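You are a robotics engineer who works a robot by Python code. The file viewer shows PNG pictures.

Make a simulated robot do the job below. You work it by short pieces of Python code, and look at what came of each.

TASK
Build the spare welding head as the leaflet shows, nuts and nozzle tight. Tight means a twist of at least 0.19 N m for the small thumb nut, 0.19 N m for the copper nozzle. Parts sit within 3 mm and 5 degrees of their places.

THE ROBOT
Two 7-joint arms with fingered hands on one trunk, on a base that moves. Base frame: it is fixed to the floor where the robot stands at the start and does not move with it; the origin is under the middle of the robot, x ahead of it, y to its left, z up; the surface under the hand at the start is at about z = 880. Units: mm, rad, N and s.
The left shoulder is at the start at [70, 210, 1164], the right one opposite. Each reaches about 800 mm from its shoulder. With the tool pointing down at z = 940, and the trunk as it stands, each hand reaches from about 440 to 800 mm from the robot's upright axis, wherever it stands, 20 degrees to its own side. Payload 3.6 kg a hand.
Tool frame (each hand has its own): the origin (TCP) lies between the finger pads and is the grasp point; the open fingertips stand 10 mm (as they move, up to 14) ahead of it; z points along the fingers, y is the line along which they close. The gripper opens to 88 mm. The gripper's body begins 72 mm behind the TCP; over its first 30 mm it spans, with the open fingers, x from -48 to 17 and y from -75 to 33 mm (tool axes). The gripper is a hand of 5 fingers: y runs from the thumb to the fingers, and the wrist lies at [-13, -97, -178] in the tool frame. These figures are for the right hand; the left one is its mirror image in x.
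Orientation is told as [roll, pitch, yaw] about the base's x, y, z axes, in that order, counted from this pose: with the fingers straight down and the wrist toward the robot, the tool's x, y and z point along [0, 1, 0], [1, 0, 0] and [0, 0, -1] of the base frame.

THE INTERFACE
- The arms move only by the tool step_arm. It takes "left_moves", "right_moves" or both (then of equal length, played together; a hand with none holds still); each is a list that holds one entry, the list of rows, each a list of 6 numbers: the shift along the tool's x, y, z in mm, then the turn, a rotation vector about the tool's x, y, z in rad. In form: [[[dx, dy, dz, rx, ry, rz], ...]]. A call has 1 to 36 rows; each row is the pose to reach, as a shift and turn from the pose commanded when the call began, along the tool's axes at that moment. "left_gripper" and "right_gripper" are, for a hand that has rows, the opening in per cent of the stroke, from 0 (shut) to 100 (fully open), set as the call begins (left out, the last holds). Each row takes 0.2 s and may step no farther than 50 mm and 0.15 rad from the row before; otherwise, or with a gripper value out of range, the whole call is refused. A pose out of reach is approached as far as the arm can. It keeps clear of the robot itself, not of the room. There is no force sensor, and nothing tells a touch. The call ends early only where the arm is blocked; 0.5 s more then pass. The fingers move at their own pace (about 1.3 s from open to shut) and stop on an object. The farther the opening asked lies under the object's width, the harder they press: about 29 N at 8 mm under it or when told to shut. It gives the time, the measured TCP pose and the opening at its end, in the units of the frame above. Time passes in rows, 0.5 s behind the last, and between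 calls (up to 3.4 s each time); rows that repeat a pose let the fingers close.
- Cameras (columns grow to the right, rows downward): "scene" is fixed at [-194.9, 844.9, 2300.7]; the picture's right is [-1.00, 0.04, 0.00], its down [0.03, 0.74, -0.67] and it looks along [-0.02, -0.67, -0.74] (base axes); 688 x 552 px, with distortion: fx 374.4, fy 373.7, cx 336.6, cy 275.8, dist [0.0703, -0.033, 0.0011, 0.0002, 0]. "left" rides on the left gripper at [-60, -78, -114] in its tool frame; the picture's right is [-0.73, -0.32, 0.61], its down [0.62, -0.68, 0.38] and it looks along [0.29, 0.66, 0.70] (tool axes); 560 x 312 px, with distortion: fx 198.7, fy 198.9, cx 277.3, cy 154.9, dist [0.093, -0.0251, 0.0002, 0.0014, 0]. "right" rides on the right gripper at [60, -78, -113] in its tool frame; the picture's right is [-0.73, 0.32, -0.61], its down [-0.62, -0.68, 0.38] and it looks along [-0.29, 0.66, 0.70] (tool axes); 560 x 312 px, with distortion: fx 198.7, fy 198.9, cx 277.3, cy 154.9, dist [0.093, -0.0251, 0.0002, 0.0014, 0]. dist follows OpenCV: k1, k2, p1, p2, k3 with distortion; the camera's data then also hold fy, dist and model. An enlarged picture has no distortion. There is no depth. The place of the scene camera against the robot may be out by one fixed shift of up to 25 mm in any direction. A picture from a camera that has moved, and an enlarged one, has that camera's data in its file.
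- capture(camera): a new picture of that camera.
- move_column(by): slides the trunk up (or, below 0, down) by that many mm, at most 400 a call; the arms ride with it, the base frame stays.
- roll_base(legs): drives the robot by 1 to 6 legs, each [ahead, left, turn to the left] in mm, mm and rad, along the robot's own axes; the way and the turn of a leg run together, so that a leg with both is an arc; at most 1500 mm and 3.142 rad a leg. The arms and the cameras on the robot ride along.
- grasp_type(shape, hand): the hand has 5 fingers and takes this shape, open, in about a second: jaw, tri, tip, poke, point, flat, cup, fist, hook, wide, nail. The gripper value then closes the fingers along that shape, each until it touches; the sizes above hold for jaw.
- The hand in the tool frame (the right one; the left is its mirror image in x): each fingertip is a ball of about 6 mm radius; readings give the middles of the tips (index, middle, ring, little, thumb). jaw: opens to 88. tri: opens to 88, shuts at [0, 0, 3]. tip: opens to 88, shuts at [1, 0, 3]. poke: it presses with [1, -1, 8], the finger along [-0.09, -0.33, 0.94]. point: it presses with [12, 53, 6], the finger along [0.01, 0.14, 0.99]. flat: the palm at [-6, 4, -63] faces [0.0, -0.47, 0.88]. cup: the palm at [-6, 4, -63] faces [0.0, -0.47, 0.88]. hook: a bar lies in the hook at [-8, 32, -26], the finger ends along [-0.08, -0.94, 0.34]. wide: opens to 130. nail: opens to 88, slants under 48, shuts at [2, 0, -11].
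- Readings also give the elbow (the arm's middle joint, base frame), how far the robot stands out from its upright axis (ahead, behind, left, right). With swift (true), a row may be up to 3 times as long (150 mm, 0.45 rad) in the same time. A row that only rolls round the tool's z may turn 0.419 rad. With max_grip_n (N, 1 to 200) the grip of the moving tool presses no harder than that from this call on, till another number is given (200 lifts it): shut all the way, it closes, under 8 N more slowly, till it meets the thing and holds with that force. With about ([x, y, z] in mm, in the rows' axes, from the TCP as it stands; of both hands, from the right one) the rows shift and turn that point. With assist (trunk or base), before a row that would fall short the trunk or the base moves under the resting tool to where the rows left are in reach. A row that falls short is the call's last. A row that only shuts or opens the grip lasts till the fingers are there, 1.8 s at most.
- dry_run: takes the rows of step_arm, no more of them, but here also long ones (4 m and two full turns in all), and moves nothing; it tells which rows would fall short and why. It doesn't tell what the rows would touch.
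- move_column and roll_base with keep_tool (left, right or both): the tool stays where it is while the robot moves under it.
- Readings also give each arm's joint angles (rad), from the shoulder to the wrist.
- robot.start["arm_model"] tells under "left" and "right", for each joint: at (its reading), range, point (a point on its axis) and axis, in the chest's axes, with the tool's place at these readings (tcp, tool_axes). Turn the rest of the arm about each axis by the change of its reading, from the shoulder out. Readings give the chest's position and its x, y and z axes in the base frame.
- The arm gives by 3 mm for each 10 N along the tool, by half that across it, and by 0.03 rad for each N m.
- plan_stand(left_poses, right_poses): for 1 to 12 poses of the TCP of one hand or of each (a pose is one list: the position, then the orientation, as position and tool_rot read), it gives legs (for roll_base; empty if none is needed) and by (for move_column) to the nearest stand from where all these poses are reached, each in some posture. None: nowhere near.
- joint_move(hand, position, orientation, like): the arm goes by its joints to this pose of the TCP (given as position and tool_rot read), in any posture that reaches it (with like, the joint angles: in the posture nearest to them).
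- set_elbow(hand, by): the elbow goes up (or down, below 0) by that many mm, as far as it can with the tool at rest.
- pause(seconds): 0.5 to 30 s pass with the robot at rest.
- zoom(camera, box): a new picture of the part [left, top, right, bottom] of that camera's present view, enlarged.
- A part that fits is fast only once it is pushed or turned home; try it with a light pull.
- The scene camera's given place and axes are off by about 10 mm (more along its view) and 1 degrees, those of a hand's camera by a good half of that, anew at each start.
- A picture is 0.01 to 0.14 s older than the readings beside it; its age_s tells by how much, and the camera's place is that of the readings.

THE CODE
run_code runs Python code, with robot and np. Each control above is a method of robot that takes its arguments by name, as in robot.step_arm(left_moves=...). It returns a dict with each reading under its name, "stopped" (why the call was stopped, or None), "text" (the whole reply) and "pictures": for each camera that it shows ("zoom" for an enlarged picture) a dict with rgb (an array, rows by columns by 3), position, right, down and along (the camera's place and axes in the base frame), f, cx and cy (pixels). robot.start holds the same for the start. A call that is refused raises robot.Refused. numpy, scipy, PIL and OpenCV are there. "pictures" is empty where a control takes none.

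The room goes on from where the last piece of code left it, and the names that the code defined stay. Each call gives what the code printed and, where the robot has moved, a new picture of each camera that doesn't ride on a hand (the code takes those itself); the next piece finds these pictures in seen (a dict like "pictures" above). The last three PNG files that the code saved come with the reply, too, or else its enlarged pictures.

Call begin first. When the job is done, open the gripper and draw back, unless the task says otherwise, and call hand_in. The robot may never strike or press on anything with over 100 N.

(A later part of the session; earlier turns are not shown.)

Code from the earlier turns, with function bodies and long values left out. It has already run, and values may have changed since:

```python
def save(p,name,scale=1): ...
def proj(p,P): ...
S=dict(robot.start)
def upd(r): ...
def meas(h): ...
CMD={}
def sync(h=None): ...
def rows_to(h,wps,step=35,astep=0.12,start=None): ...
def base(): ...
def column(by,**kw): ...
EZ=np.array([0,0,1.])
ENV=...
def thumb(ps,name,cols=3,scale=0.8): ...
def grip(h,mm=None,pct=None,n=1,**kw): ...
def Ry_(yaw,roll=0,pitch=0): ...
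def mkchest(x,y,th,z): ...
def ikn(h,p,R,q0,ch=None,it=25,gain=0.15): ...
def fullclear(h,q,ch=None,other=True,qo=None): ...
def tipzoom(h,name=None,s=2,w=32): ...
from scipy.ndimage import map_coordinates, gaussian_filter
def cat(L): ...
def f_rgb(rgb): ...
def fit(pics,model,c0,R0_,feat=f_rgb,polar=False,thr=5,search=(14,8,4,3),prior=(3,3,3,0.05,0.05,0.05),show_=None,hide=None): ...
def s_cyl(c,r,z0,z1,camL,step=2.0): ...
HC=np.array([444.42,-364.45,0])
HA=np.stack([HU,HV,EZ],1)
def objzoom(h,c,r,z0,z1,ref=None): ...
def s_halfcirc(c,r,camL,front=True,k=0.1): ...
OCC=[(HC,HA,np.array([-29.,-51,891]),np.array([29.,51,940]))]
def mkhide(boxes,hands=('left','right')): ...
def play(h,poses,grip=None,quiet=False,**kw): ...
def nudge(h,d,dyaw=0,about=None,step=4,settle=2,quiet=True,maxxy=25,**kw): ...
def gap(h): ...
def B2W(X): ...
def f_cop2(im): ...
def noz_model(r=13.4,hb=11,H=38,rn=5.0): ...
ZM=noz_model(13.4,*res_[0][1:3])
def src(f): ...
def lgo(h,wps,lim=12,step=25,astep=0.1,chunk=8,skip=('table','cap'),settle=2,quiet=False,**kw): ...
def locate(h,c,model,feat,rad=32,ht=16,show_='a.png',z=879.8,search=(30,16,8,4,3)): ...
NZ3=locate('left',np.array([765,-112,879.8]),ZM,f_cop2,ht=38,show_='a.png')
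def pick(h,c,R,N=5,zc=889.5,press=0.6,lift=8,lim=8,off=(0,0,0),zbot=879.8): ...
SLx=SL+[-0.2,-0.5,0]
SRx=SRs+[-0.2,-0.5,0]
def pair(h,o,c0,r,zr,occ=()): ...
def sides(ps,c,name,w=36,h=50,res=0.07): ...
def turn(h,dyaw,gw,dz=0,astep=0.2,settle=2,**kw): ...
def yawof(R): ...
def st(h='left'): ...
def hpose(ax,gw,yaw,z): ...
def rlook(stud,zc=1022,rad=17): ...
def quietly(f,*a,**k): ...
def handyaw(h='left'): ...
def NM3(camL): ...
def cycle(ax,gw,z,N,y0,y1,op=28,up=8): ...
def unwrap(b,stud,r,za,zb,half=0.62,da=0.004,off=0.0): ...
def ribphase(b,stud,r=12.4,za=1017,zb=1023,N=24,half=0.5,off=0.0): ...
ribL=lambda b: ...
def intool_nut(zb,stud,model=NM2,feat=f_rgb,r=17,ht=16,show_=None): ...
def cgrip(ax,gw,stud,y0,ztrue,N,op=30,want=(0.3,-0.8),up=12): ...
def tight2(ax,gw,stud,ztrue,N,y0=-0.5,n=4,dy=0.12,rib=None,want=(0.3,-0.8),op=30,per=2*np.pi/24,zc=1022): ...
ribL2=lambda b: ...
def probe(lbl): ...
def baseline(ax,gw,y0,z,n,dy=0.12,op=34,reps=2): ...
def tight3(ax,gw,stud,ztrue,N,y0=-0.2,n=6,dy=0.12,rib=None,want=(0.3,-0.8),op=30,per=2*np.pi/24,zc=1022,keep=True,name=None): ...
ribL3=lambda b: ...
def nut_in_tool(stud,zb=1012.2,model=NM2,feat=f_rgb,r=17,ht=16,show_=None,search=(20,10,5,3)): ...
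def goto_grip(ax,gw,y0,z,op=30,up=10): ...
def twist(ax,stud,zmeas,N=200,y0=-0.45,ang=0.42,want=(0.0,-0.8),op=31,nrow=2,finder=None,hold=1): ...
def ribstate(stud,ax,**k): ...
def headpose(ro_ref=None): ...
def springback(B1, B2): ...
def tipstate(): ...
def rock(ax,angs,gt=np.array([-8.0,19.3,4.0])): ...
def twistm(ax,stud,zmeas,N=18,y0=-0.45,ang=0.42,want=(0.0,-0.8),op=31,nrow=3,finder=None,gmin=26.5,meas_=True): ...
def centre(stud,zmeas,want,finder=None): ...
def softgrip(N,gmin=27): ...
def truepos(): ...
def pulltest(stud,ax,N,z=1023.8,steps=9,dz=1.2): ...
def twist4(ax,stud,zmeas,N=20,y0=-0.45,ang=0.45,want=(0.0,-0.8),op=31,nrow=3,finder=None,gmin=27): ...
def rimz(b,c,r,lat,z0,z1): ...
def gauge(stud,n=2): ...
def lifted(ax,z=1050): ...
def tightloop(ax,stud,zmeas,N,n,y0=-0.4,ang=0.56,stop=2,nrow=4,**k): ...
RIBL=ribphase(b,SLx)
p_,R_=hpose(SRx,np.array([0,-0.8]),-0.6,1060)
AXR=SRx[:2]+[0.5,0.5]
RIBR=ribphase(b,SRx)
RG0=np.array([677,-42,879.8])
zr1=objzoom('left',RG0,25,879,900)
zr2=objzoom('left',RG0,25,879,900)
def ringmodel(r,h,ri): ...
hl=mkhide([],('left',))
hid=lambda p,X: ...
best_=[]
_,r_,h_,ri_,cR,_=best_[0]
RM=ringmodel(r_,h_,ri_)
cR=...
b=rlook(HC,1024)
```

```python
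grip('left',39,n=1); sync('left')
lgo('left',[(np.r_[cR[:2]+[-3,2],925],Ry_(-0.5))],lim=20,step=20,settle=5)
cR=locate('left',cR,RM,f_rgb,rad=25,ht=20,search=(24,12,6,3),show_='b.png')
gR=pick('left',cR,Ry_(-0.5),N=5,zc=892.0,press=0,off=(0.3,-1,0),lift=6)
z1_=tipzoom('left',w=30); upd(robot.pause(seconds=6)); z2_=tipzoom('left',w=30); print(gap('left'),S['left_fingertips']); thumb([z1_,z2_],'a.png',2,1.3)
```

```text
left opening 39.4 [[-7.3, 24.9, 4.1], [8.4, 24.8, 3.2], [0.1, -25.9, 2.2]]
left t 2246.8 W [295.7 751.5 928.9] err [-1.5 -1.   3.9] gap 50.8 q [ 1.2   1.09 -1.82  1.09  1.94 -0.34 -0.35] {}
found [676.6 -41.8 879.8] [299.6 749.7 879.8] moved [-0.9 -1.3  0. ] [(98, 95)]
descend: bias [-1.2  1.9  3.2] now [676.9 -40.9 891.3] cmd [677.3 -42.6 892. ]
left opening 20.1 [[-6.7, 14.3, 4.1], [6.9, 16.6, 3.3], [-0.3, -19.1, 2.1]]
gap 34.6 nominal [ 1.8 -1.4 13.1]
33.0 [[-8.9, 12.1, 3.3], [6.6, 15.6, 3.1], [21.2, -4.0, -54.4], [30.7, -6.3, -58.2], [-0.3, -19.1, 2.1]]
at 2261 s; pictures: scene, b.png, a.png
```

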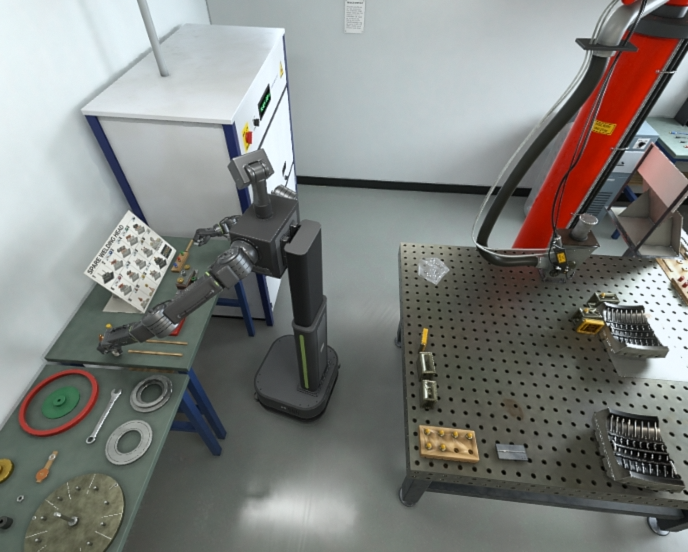

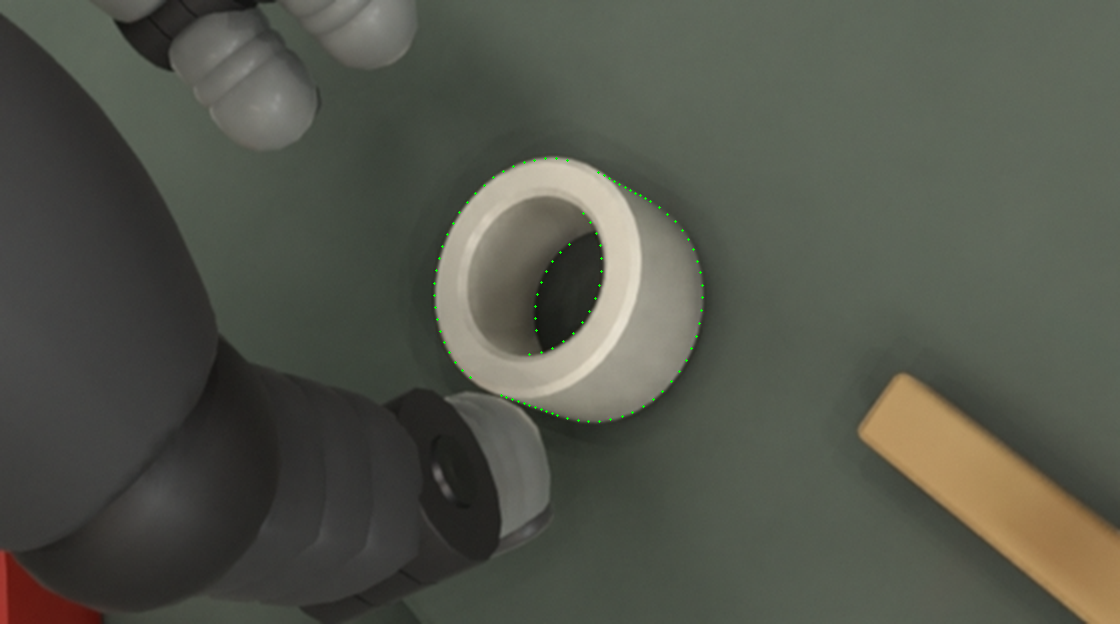

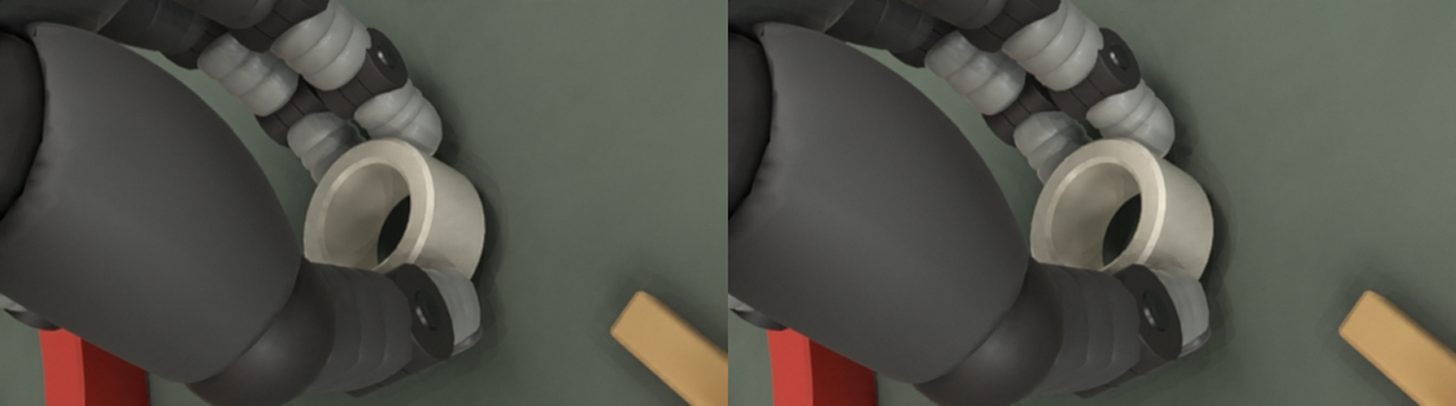

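```python
gwR=np.array([1.5,-1.8,0]); HS=HC+[0.2,-0.3,0]; pS,RS=hpose(HS,gwR,-0.5,1085)
lgo('left',[(np.r_[cR[:2],965],Ry_(-0.5)),(np.array([590,-190,1075]),Ry_(-0.5)),(pS,RS)],lim=20,step=30)
assert gap('left')>29
nudge('left',[0,0,-22],step=8,settle=4); st()
def look2(c,zc,name='b.png',w=40,h=56,occ=(14,-14,16)):
    c0=np.r_[c[:2],zc]; a,b,dh,tcp=pair('left','right',c0,w/2,(-h/2+4,h/2-4),[(c0,np.eye(3),np.array([-occ[0],-occ[0],occ[1]*1.]),np.array([occ[0],occ[0],occ[2]*1.]))]); sides((a,b),c0,name,w,h,0.075); return a,b
ab=look2(HS,1044)
```

```text
left t 2267.3 W [ 114.1  394.8 1083.4] err [ 0.4 -2.2 -1.6] gap 34.5 q [ 1.58  0.72 -1.84  2.18  0.75 -1.27  1.54] {'stub': 43.5}
t 2268.8 tcp [ 444.2 -369.4 1061.6] cmd [ 445.5 -366.9 1063. ] yaw -0.502 cmd -0.500 gap 34.3 q [ 1.57  0.71 -1.89  2.17  0.7  -1.24  1.57]
  cam shift [-1.3  -1.7  -1.14] [(1108, 751)]
  cam shift [ 0.61 -1.46 -0.66] [(1139, 812)]
at 2269 s; pictures: scene, b.png
```

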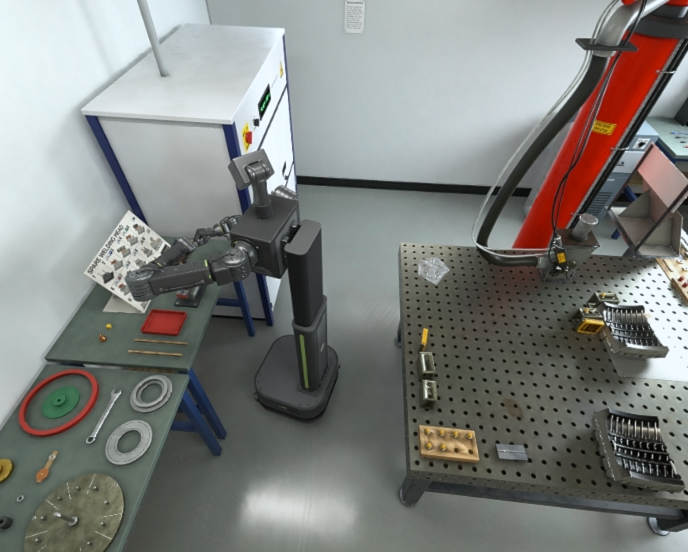

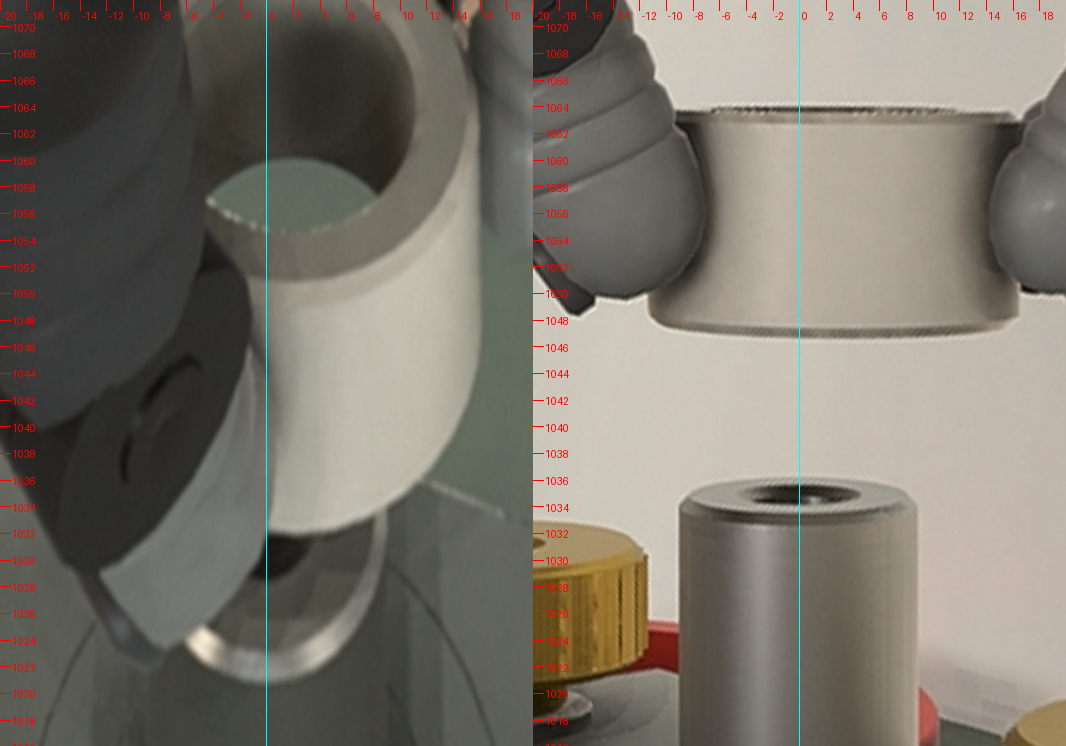

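```python
nudge('left',[-1.9,1.9,-10],step=3,settle=4); st(); ab=quietly(look2,HS,1036)
```

```text
t 2270.5 tcp [ 444.4 -367.5 1051.2] cmd [ 443.6 -365.  1053. ] yaw -0.502 cmd -0.500 gap 34.3 q [ 1.54  0.7  -1.9   2.16  0.67 -1.23  1.58]
at 2271 s; pictures: scene, b.png
```

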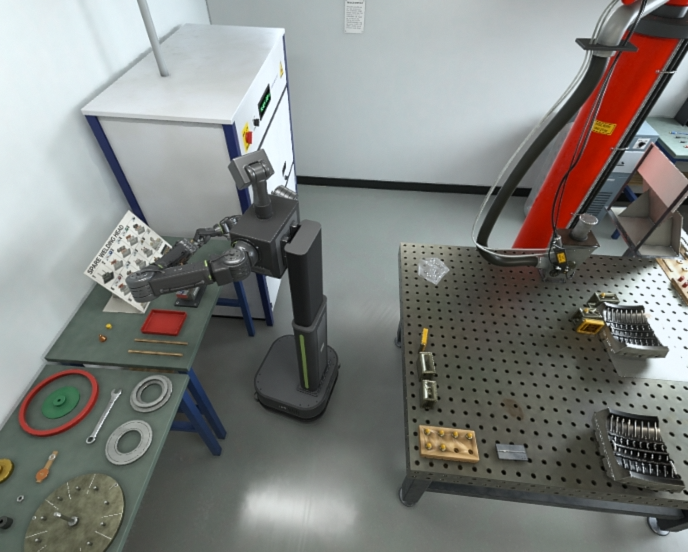

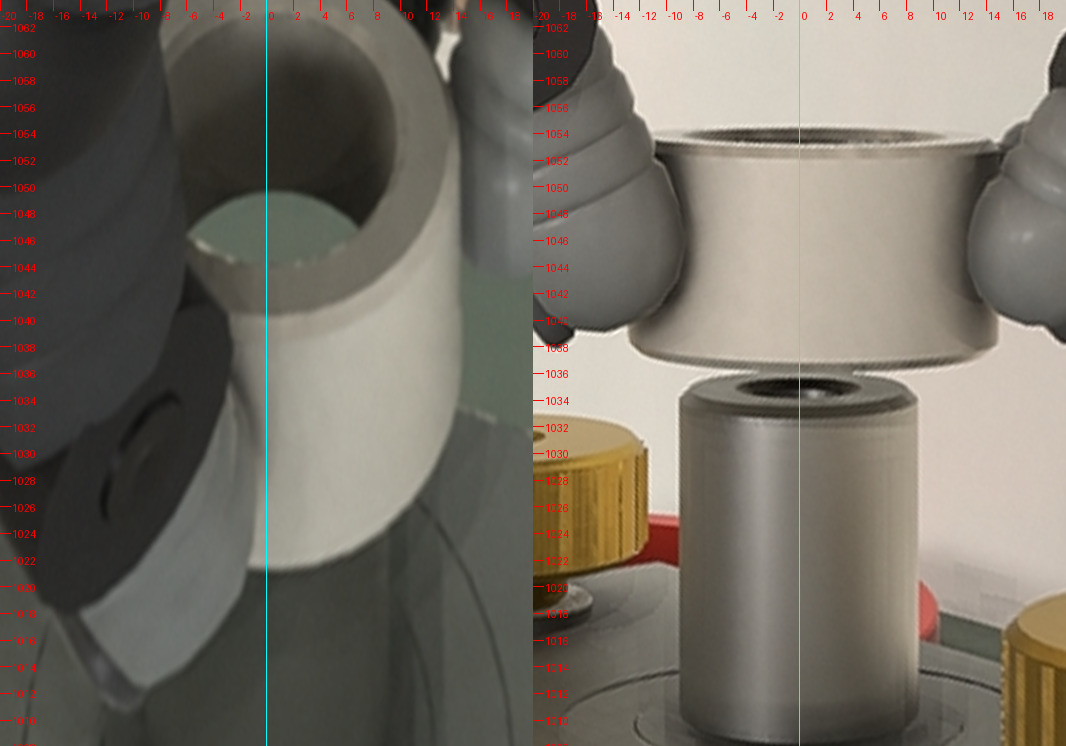

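```python
nudge('left',[-1.2,0.6,-1.5],step=2,settle=3); b0=rlook(HS,1034,22)
nudge('left',[0,0,-2.5],step=1,settle=2); b1=rlook(HS,1034,22); st()
nudge('left',[0,0,-2.0],step=1,settle=2); b2=rlook(HS,1034,22); st()
sides((b0,b1,b2),np.r_[HS[:2],1036],'b.png',38,40)
```

```text
t 2273.3 tcp [ 443.  -366.9 1048.1] cmd [ 442.4 -364.4 1049. ] yaw -0.502 cmd -0.500 gap 20.5 q [ 1.53  0.71 -1.9   2.16  0.66 -1.23  1.58]
t 2274.9 tcp [ 442.5 -366.5 1046.4] cmd [ 442.4 -364.4 1047. ] yaw -0.502 cmd -0.500 gap -2.6 q [ 1.52  0.71 -1.91  2.16  0.65 -1.23  1.59]
at 2275 s; pictures: scene, b.png
```

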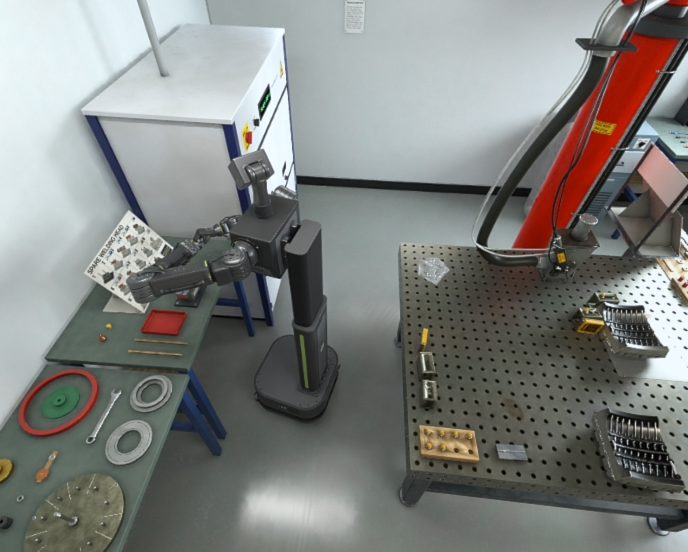

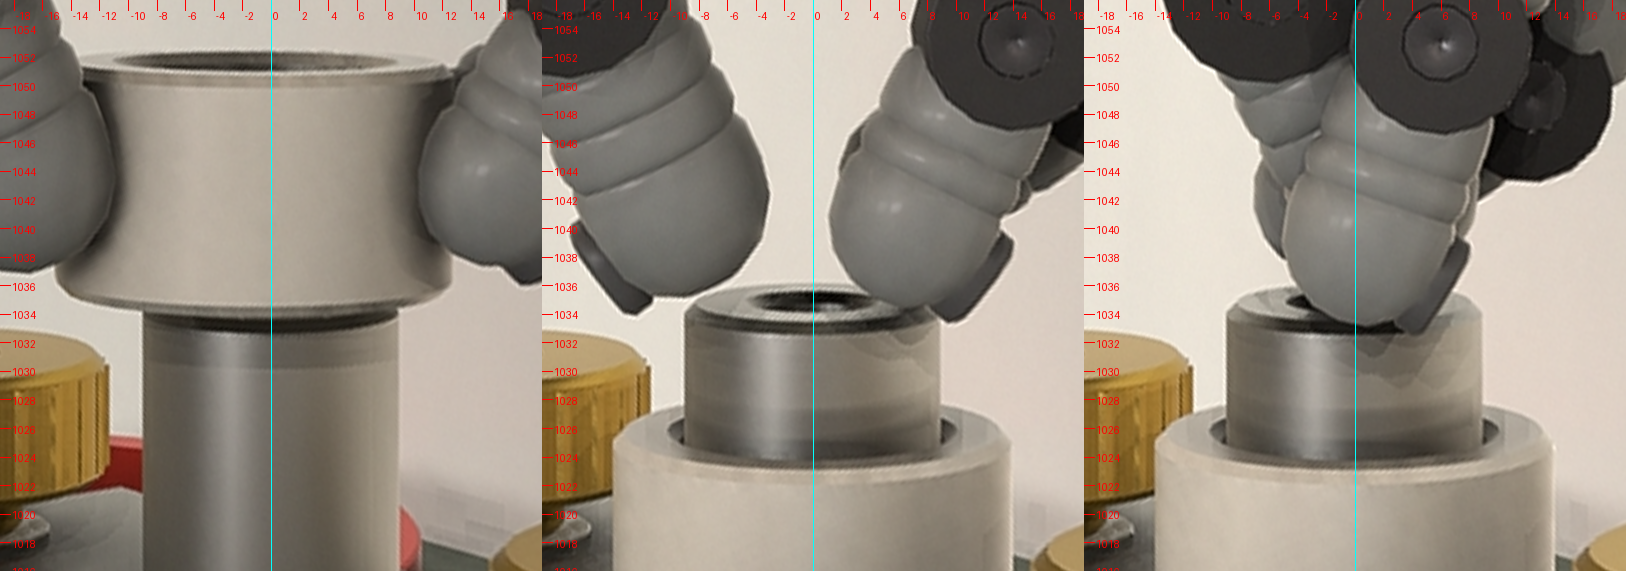

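```python
nudge('left',[0,0,30],step=8,settle=2); grip('left',40,n=2,max_grip_n=200)
b=rlook(HS,1020,24); sides((b,),np.r_[HS[:2],1022],'b.png',50,40,0.055)
save(objzoom('left',HS,30,1010,1035),'a.png',2)
```

```text
left opening 39.0 [[-6.5, 26.1, 3.0], [6.9, 26.6, 3.2], [0.1, -26.5, 2.4]]
at 2278 s; pictures: scene, b.png, a.png
```

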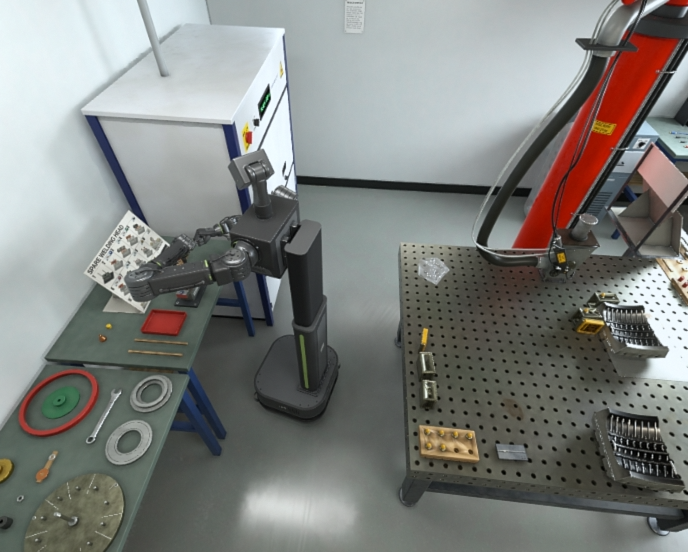

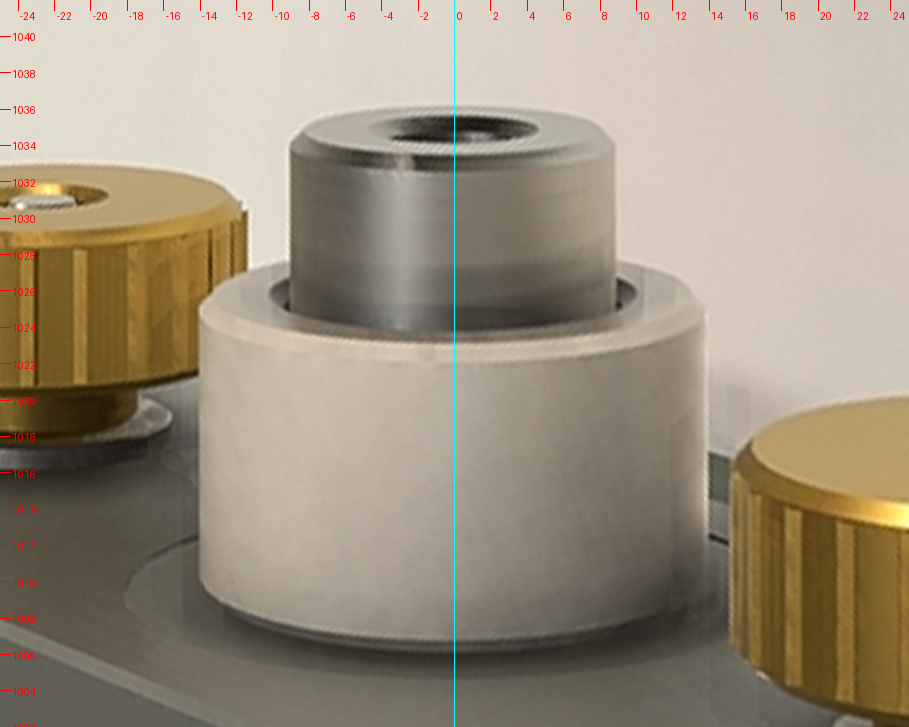

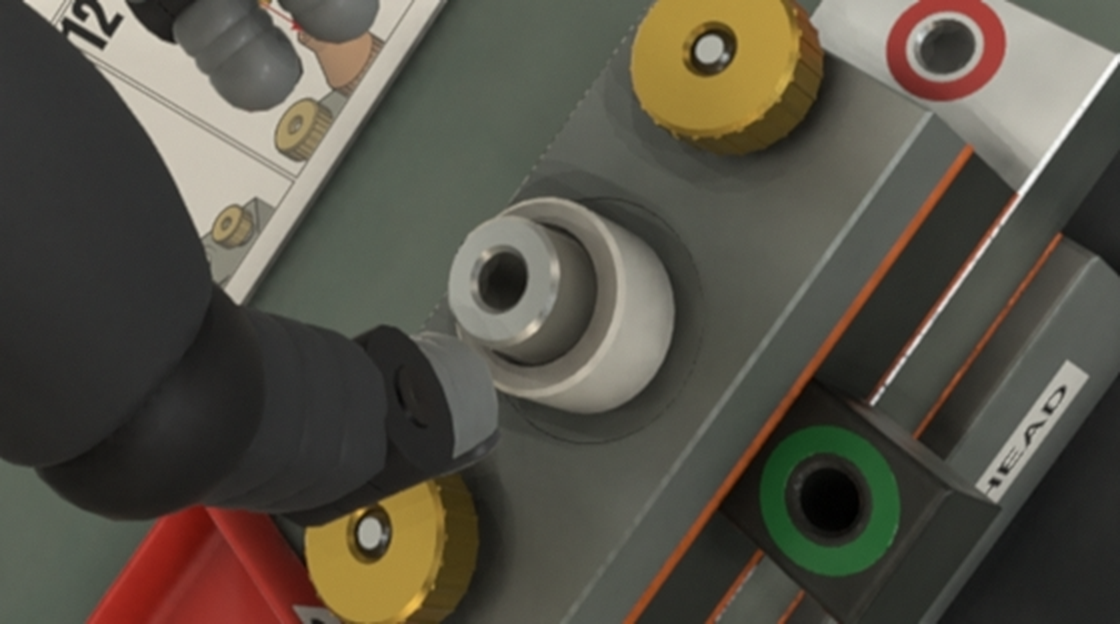

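```python
ENV['ring']=(np.r_[HS[:2],1009.],HA,np.array([-14,-14,0]),np.array([14,14,17]))
OCC=OCC+[ENV['ring'],ENV['nutL'],ENV['nutR']] if len(OCC)<12 else OCC; print(len(OCC))
b_=base(); ch2=mkchest(b_[0],b_[1],b_[2],1270); print(S['chest position'],{k:round(v) for k,v in fullclear('right',S['right_joint angles'],ch2,other=False).items() if v<100})
sync('left'); lgo('left',[(np.r_[CMD['left'][0][:2],1090],Ry_(-0.5)),(np.array([560,-230,1100]),Ry_(-0.3)),(np.array([690,-130,1060]),Ry_(-0.1))],lim=20,step=30)
q_,ep,er=ikn('left',np.r_[NZ3[:2],889],Ry_(0.0),np.array(S['left_joint angles']),ch2); print(q_.round(2),ep)
```

```text
9
[-22.6, -278.9, 1331.7] {'table': 60, 'cab': 68, 'head': 100, 'studR': 85, 'blk1': 67, 'blk2': 78, 'nutR': 74}
left t 2281.8 W [ 324.6  664.1 1060. ] err [0.1 0.  0. ] gap 52.9 q [ 1.64  1.05 -1.97  1.46  1.09 -0.78  0.97] {}
[ 1.3   0.64 -1.91  0.62  1.48 -0.51  0.6 ] 0.027680965729536936
at 2282 s; pictures: scene
```

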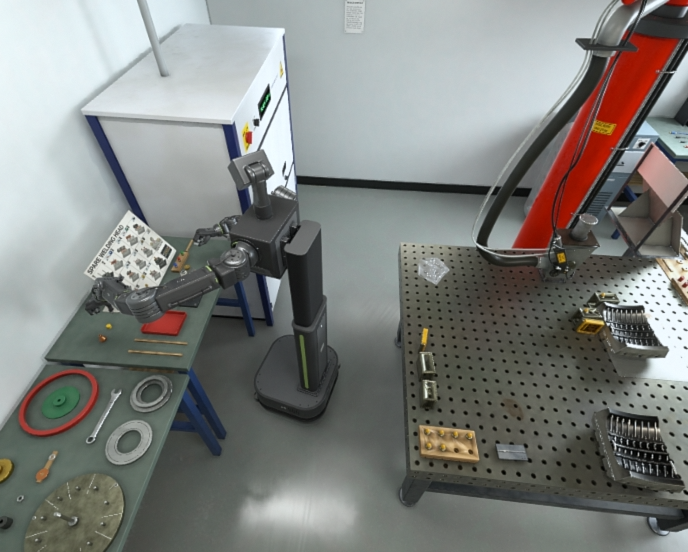

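```python
CZ0=S['chest position'][2]; column(1270-CZ0); upd(robot.pause(seconds=0.6)); sync()
lgo('left',[(np.r_[NZ3[:2]+[-5,0],950],Ry_(0.0))],lim=20,step=25,settle=5)
cZ=locate('left',NZ3,ZM,f_cop2,ht=38,show_='b.png'); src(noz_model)
```

```text
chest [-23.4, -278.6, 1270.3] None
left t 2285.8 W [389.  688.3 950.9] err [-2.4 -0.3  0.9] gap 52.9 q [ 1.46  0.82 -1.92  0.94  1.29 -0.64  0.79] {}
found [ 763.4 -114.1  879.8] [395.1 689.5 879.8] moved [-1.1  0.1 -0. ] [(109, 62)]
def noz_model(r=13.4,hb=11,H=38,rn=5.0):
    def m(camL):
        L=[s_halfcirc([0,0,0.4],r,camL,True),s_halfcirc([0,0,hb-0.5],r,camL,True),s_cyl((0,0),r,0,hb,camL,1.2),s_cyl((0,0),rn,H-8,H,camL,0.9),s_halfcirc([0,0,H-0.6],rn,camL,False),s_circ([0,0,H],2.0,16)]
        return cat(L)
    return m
at 2286 s; pictures: scene, b.png
```

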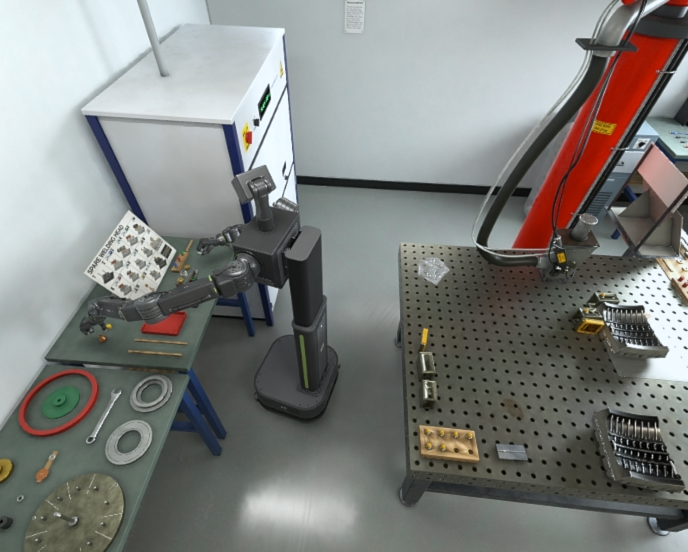

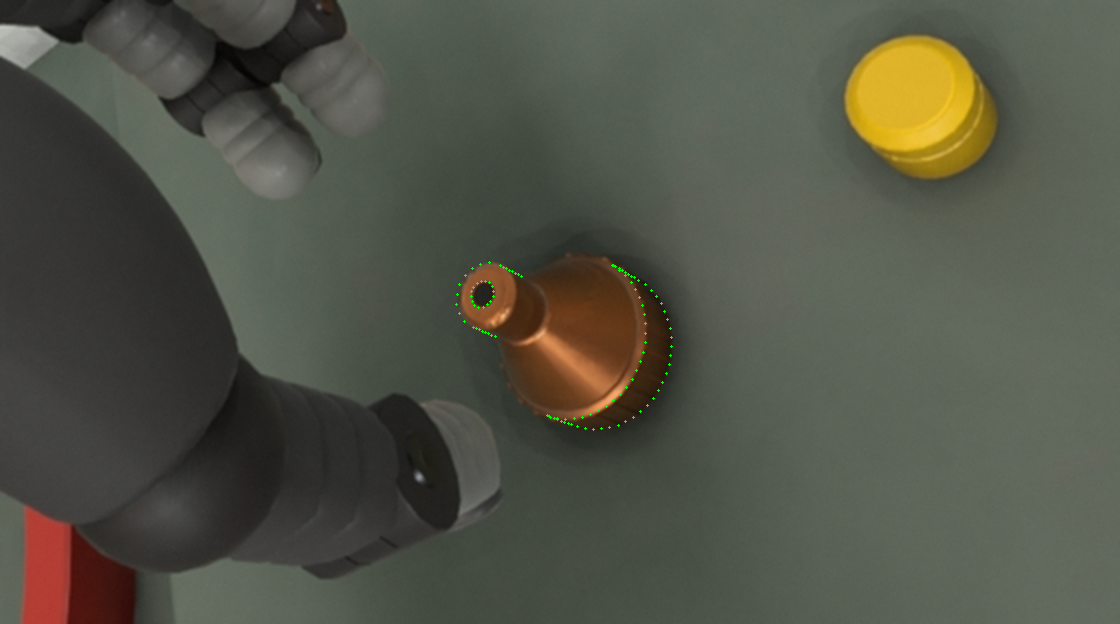

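```python
gZ=pick('left',cZ,Ry_(0.0),N=6,off=(0.3,-1,0)); assert gap('left')>29
z1_=tipzoom('left',w=30); save(z1_,'a.png',2)
lgo('left',[(np.r_[cZ[:2]+[-15,0],940],Ry_(0.0)),(np.array([660,-150,1000]),Ry_(-0.3))],lim=20,step=30,settle=0)
column(1335-S['chest position'][2]); upd(robot.pause(seconds=0.5)); sync()
gwZ=np.array([0.8,-1.2,0]); pS,RS=hpose(HS,gwZ,-0.5,1078)
lgo('left',[(np.array([560,-240,1078]),Ry_(-0.5)),(pS,RS)],lim=18,step=30)
assert gap('left')>29
nudge('left',[0,0,-22],step=8,settle=4); st()
ab=quietly(look2,HS,1044,occ=(14,-14,40))
```

```text
descend: bias [-1.  -0.4  0.8] now [ 763.7 -114.9  888.9] cmd [ 764.4 -114.4  888.9]
left opening 21.9 [[-6.7, 15.6, 2.8], [6.9, 16.5, 3.0], [1.1, -17.9, 2.7]]
gap 34.0 nominal [ 1.1 -0.4  9.2]
left t 2296.1 W [297.1 640.1 999.7] err [-0.3 -0.2 -0.3] gap 32.5 q [ 1.63  1.11 -1.96  1.58  1.1  -0.73  0.83] {}
chest [-23.2, -277.5, 1330.0] None
left t 2302.4 W [ 109.5  400.6 1076.3] err [-3.2  3.2 -1.7] gap 33.4 q [ 1.61  0.73 -1.89  2.2   0.74 -1.24  1.56] {'studL': 44.7, 'stub': 36.8, 'nutL': 44.5, 'ring': 44.5}
t 2303.9 tcp [ 443.8 -365.  1054.4] cmd [ 445.3 -366.  1056. ] yaw -0.507 cmd -0.500 gap 33.4 q [ 1.55  0.72 -1.91  2.17  0.67 -1.22  1.58]
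at 2304 s; pictures: scene, a.png, b.png
```

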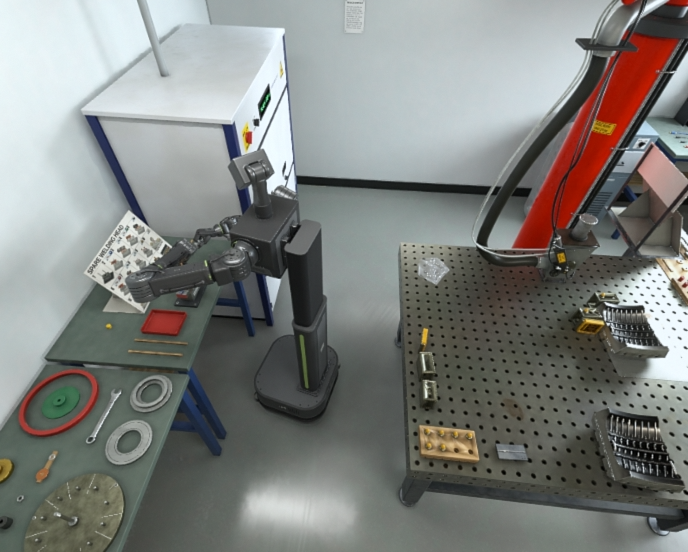

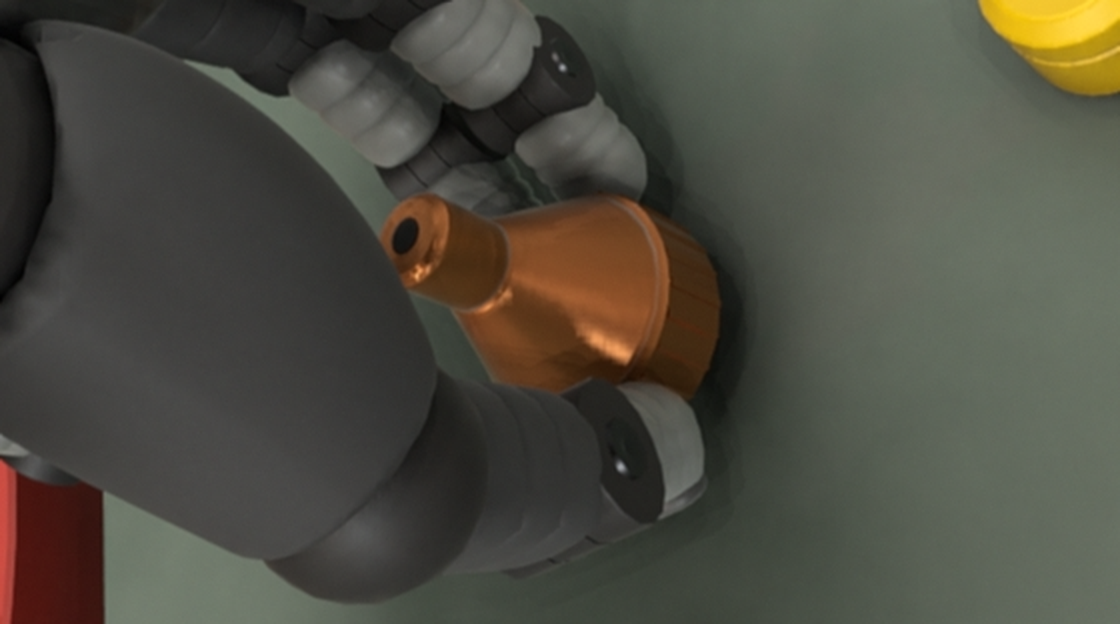

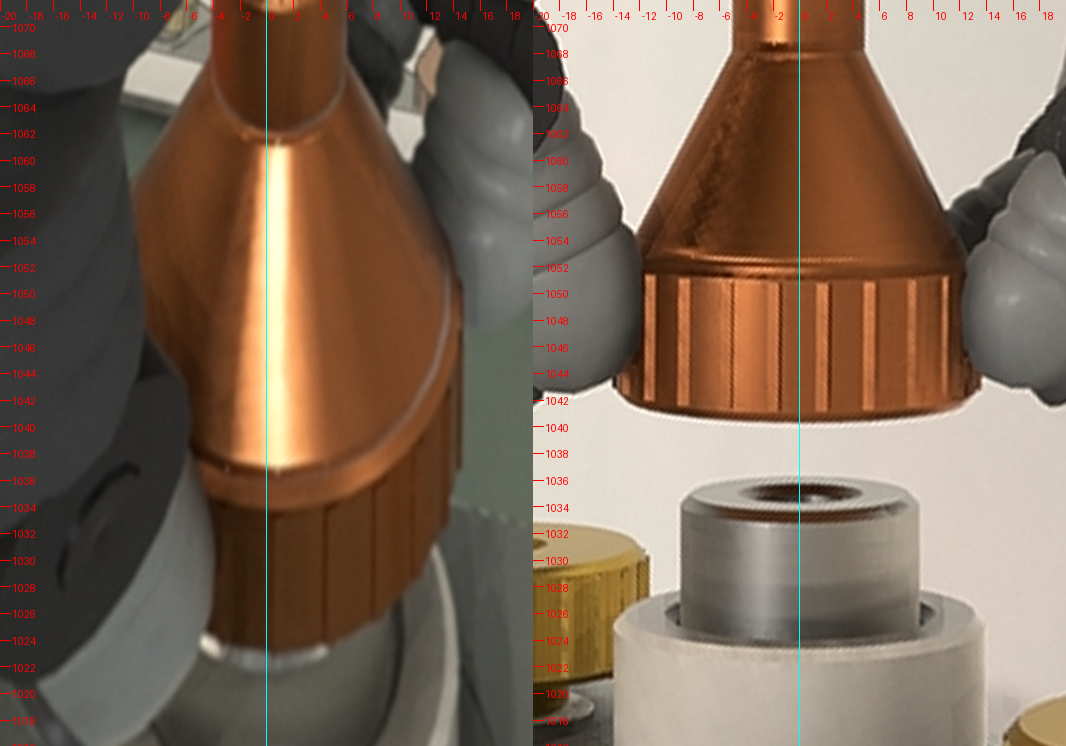

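```python
nudge('left',[0.5,0.8,-5.8],step=2,settle=3); st(); ab=quietly(look2,HS,1040,occ=(14,-14,40))
```

```text
t 2305.4 tcp [ 444.4 -365.  1048.3] cmd [ 445.8 -365.2 1050.2] yaw -0.507 cmd -0.500 gap 33.4 q [ 1.54  0.72 -1.91  2.16  0.65 -1.21  1.58]
at 2305 s; pictures: scene, b.png
```

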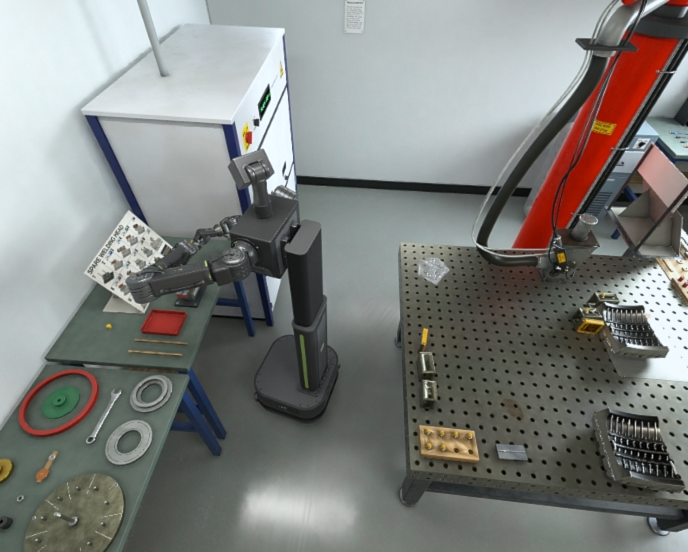

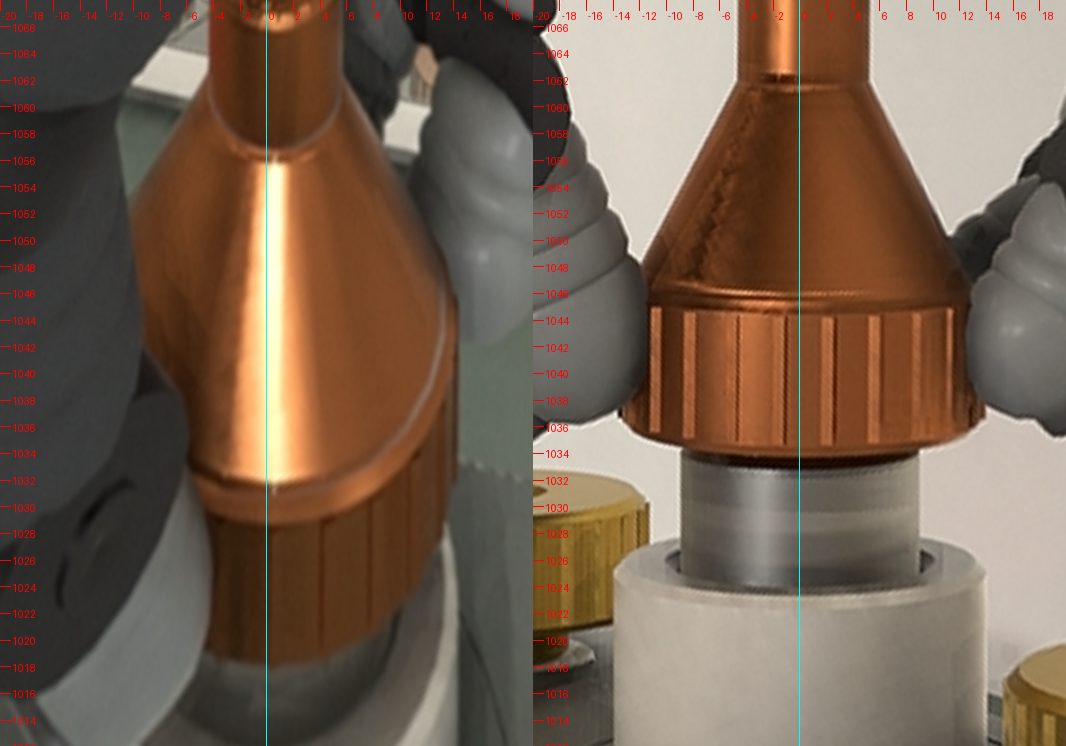

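```python
def nozz(b): # height of the nozzle's tip rim
    return round(rimz(b,HS,4.4,np.linspace(-2,2,7),1055,1080),2)
def nlook(): return rlook(HS,1046,26)
bs_=[]
for d_ in ([-0.2,0.4,-2],[0,0,-2],[0,0,-2]):
    nudge('left',d_,step=1,settle=2); b=nlook(); bs_.append(b); print(nozz(b),CMD['left'][0][2],meas('left')[0],gap('left'))
    if gap('left')<28: break
sides(bs_,np.r_[HS[:2],1047],'b.png',38,58,0.075)
```

```text
1066.33 1048.2 [ 444.6 -365.  1047. ] 27.3
at 2307 s; pictures: scene, b.png
```

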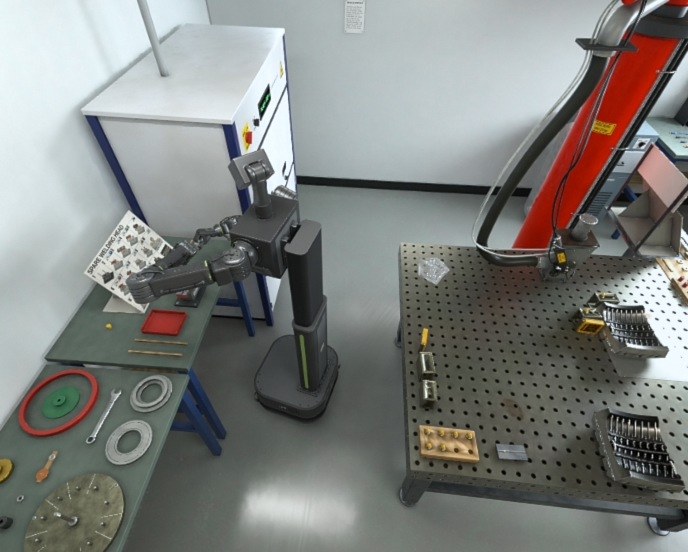

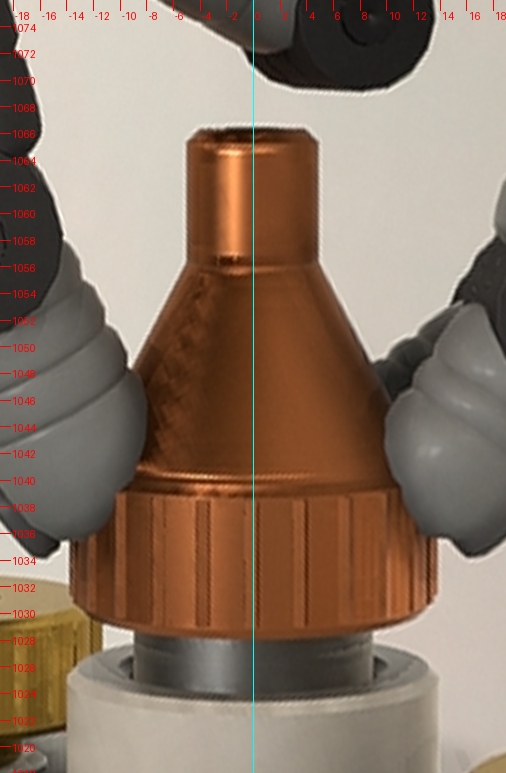

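```python
ZM2=noz_model(13.4,10,36,5.0)
def noz_in_tool(stud,show_=None):
    return nut_in_tool(stud,zb=ZB_NOZ+0.8,model=ZM2,feat=f_cop2,r=18,ht=37,show_=show_)
ZB_NOZ=1030.3; W_=np.array([0.0,-0.8]); AXZ=HS[:2]+[0.8,0.6]
def ngoto(y0,z,up=12,op=33):
    grip('left',op,n=2,max_grip_n=200); p,R=CMD['left']; ya=yawof(R); zz=max(z,p[2])+up*(abs(y0-ya)>0.3); m=max(1,int(np.ceil(abs(y0-ya)/0.14)))
    ps=rows_to('left',[(np.r_[p[:2],zz],R)],6,0.1)+[hpose(AXZ,W_,ya+(y0-ya)*i/m,zz) for i in range(1,m+1)]; ps+=[ps[-1]]*2+[hpose(AXZ,W_,y0,z+(zz-z)*k) for k in (0.65,0.35,0.12,0,0,0)]
    r=play('left',ps,quiet=True); assert not r['stopped']
quietly(ngoto,-0.5,1040.5); print(noz_in_tool(HS,'a.png')); st()
print(quietly(softgrip,8,29)); b0=nlook(); print(nozz(b0)); sides((b0,),np.r_[HS[:2],1047],'b.png',44,58,0.075)
```

```text
(array([-1.649,  0.442,  7.507]), array([ 444.9, -363.3, 1038.6]), [(77, 38)])
t 2310.2 tcp [ 444.9 -363.3 1038.6] cmd [ 446.1 -364.5 1040.5] yaw -0.506 cmd -0.500 gap 44.9 q [ 1.52  0.72 -1.92  2.15  0.63 -1.2   1.58]
(True, 33.7, 33.3)
1066.12
at 2313 s; pictures: scene, a.png, b.png
```

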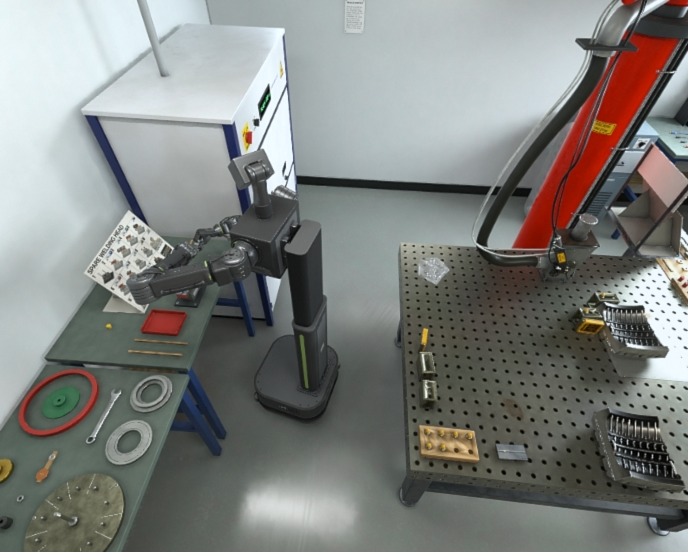

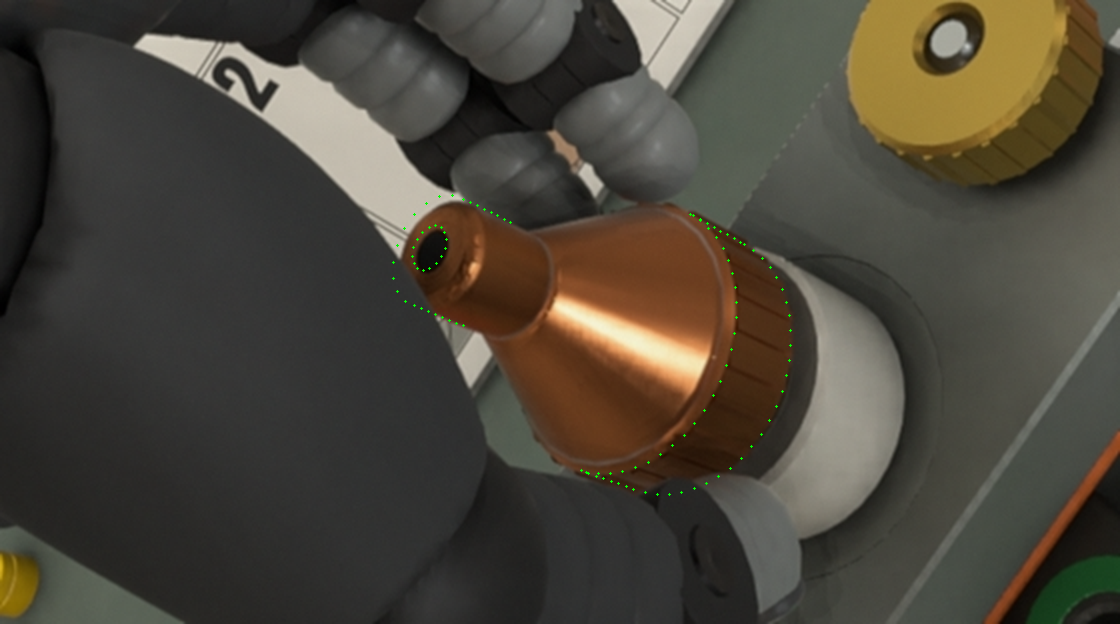

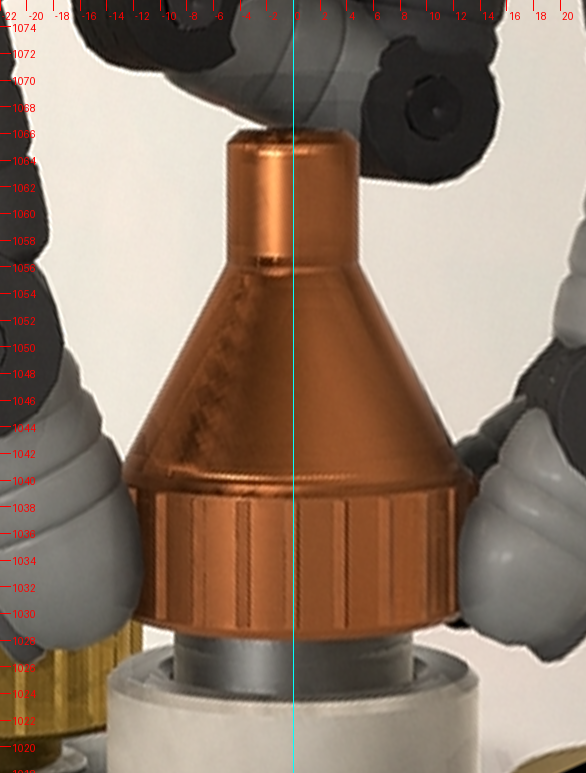

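```python
def conez(b):
    c=np.r_[HS[:2],0]; d=c-b['position']; d[2]=0; d/=np.linalg.norm(d); rt=np.array([d[1],-d[0],0]); rgb=np.asarray(b['rgb']).astype(float)
    F=gaussian_filter(rgb[...,0]-rgb[...,2],0.6)/(gaussian_filter(rgb[...,0],0.6)+10); ls=np.arange(-14,14,0.02); out=[]
    for z_ in np.arange(1043,1050.1,0.5):
        uv=proj(b,c+rt*ls[:,None]+EZ*z_); v=map_coordinates(F,[uv[:,1],uv[:,0]],order=1); k=np.where(v>0.33)[0]; out.append(z_+(ls[k[-1]]-ls[k[0]])/2/0.487)
    return round(float(np.median(out)),2)
K0=1066.2-conez(b0); zN=lambda b:round(conez(b)+K0,2); tprev=1066.2; zg=1042.0; bs_=[b0]
for i in range(3):
    turn('left',-1.85,W_,dz=-0.3); ge=gap('left'); e=meas('left')[0]-CMD['left'][0]
    quietly(ngoto,-0.5,zg); ok=quietly(softgrip,8,29); b=nlook(); bs_.append(b); tz=zN(b); print(i,'top',tz,'d %.2f'%(tprev-tz),'end gap',ge,e.round(1),ok); zg-=tprev-tz; tprev=tz
    if not ok[0]: break
sides(bs_[-3:],np.r_[HS[:2],1044],'b.png',38,52,0.075); st()
```

```text
0 top 1065.9 d 0.30 end gap 32.9 [-1.   0.6 -3. ] (True, 34.5, 33.5)
1 top 1065.35 d 0.55 end gap 32.2 [-1.9  1.1 -1.4] (True, 33.4, 33.5)
2 top 1064.87 d 0.48 end gap 33.3 [-1.4  0.4 -1.3] (True, 33.8, 33.0)
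t 2351.6 tcp [ 444.4 -363.9 1039.8] cmd [ 446.1 -364.5 1041.1] yaw -0.508 cmd -0.500 gap 33.0 q [ 1.47  0.72 -1.88  2.14  0.61 -1.22  1.56]
at 2352 s; pictures: scene, b.png
```

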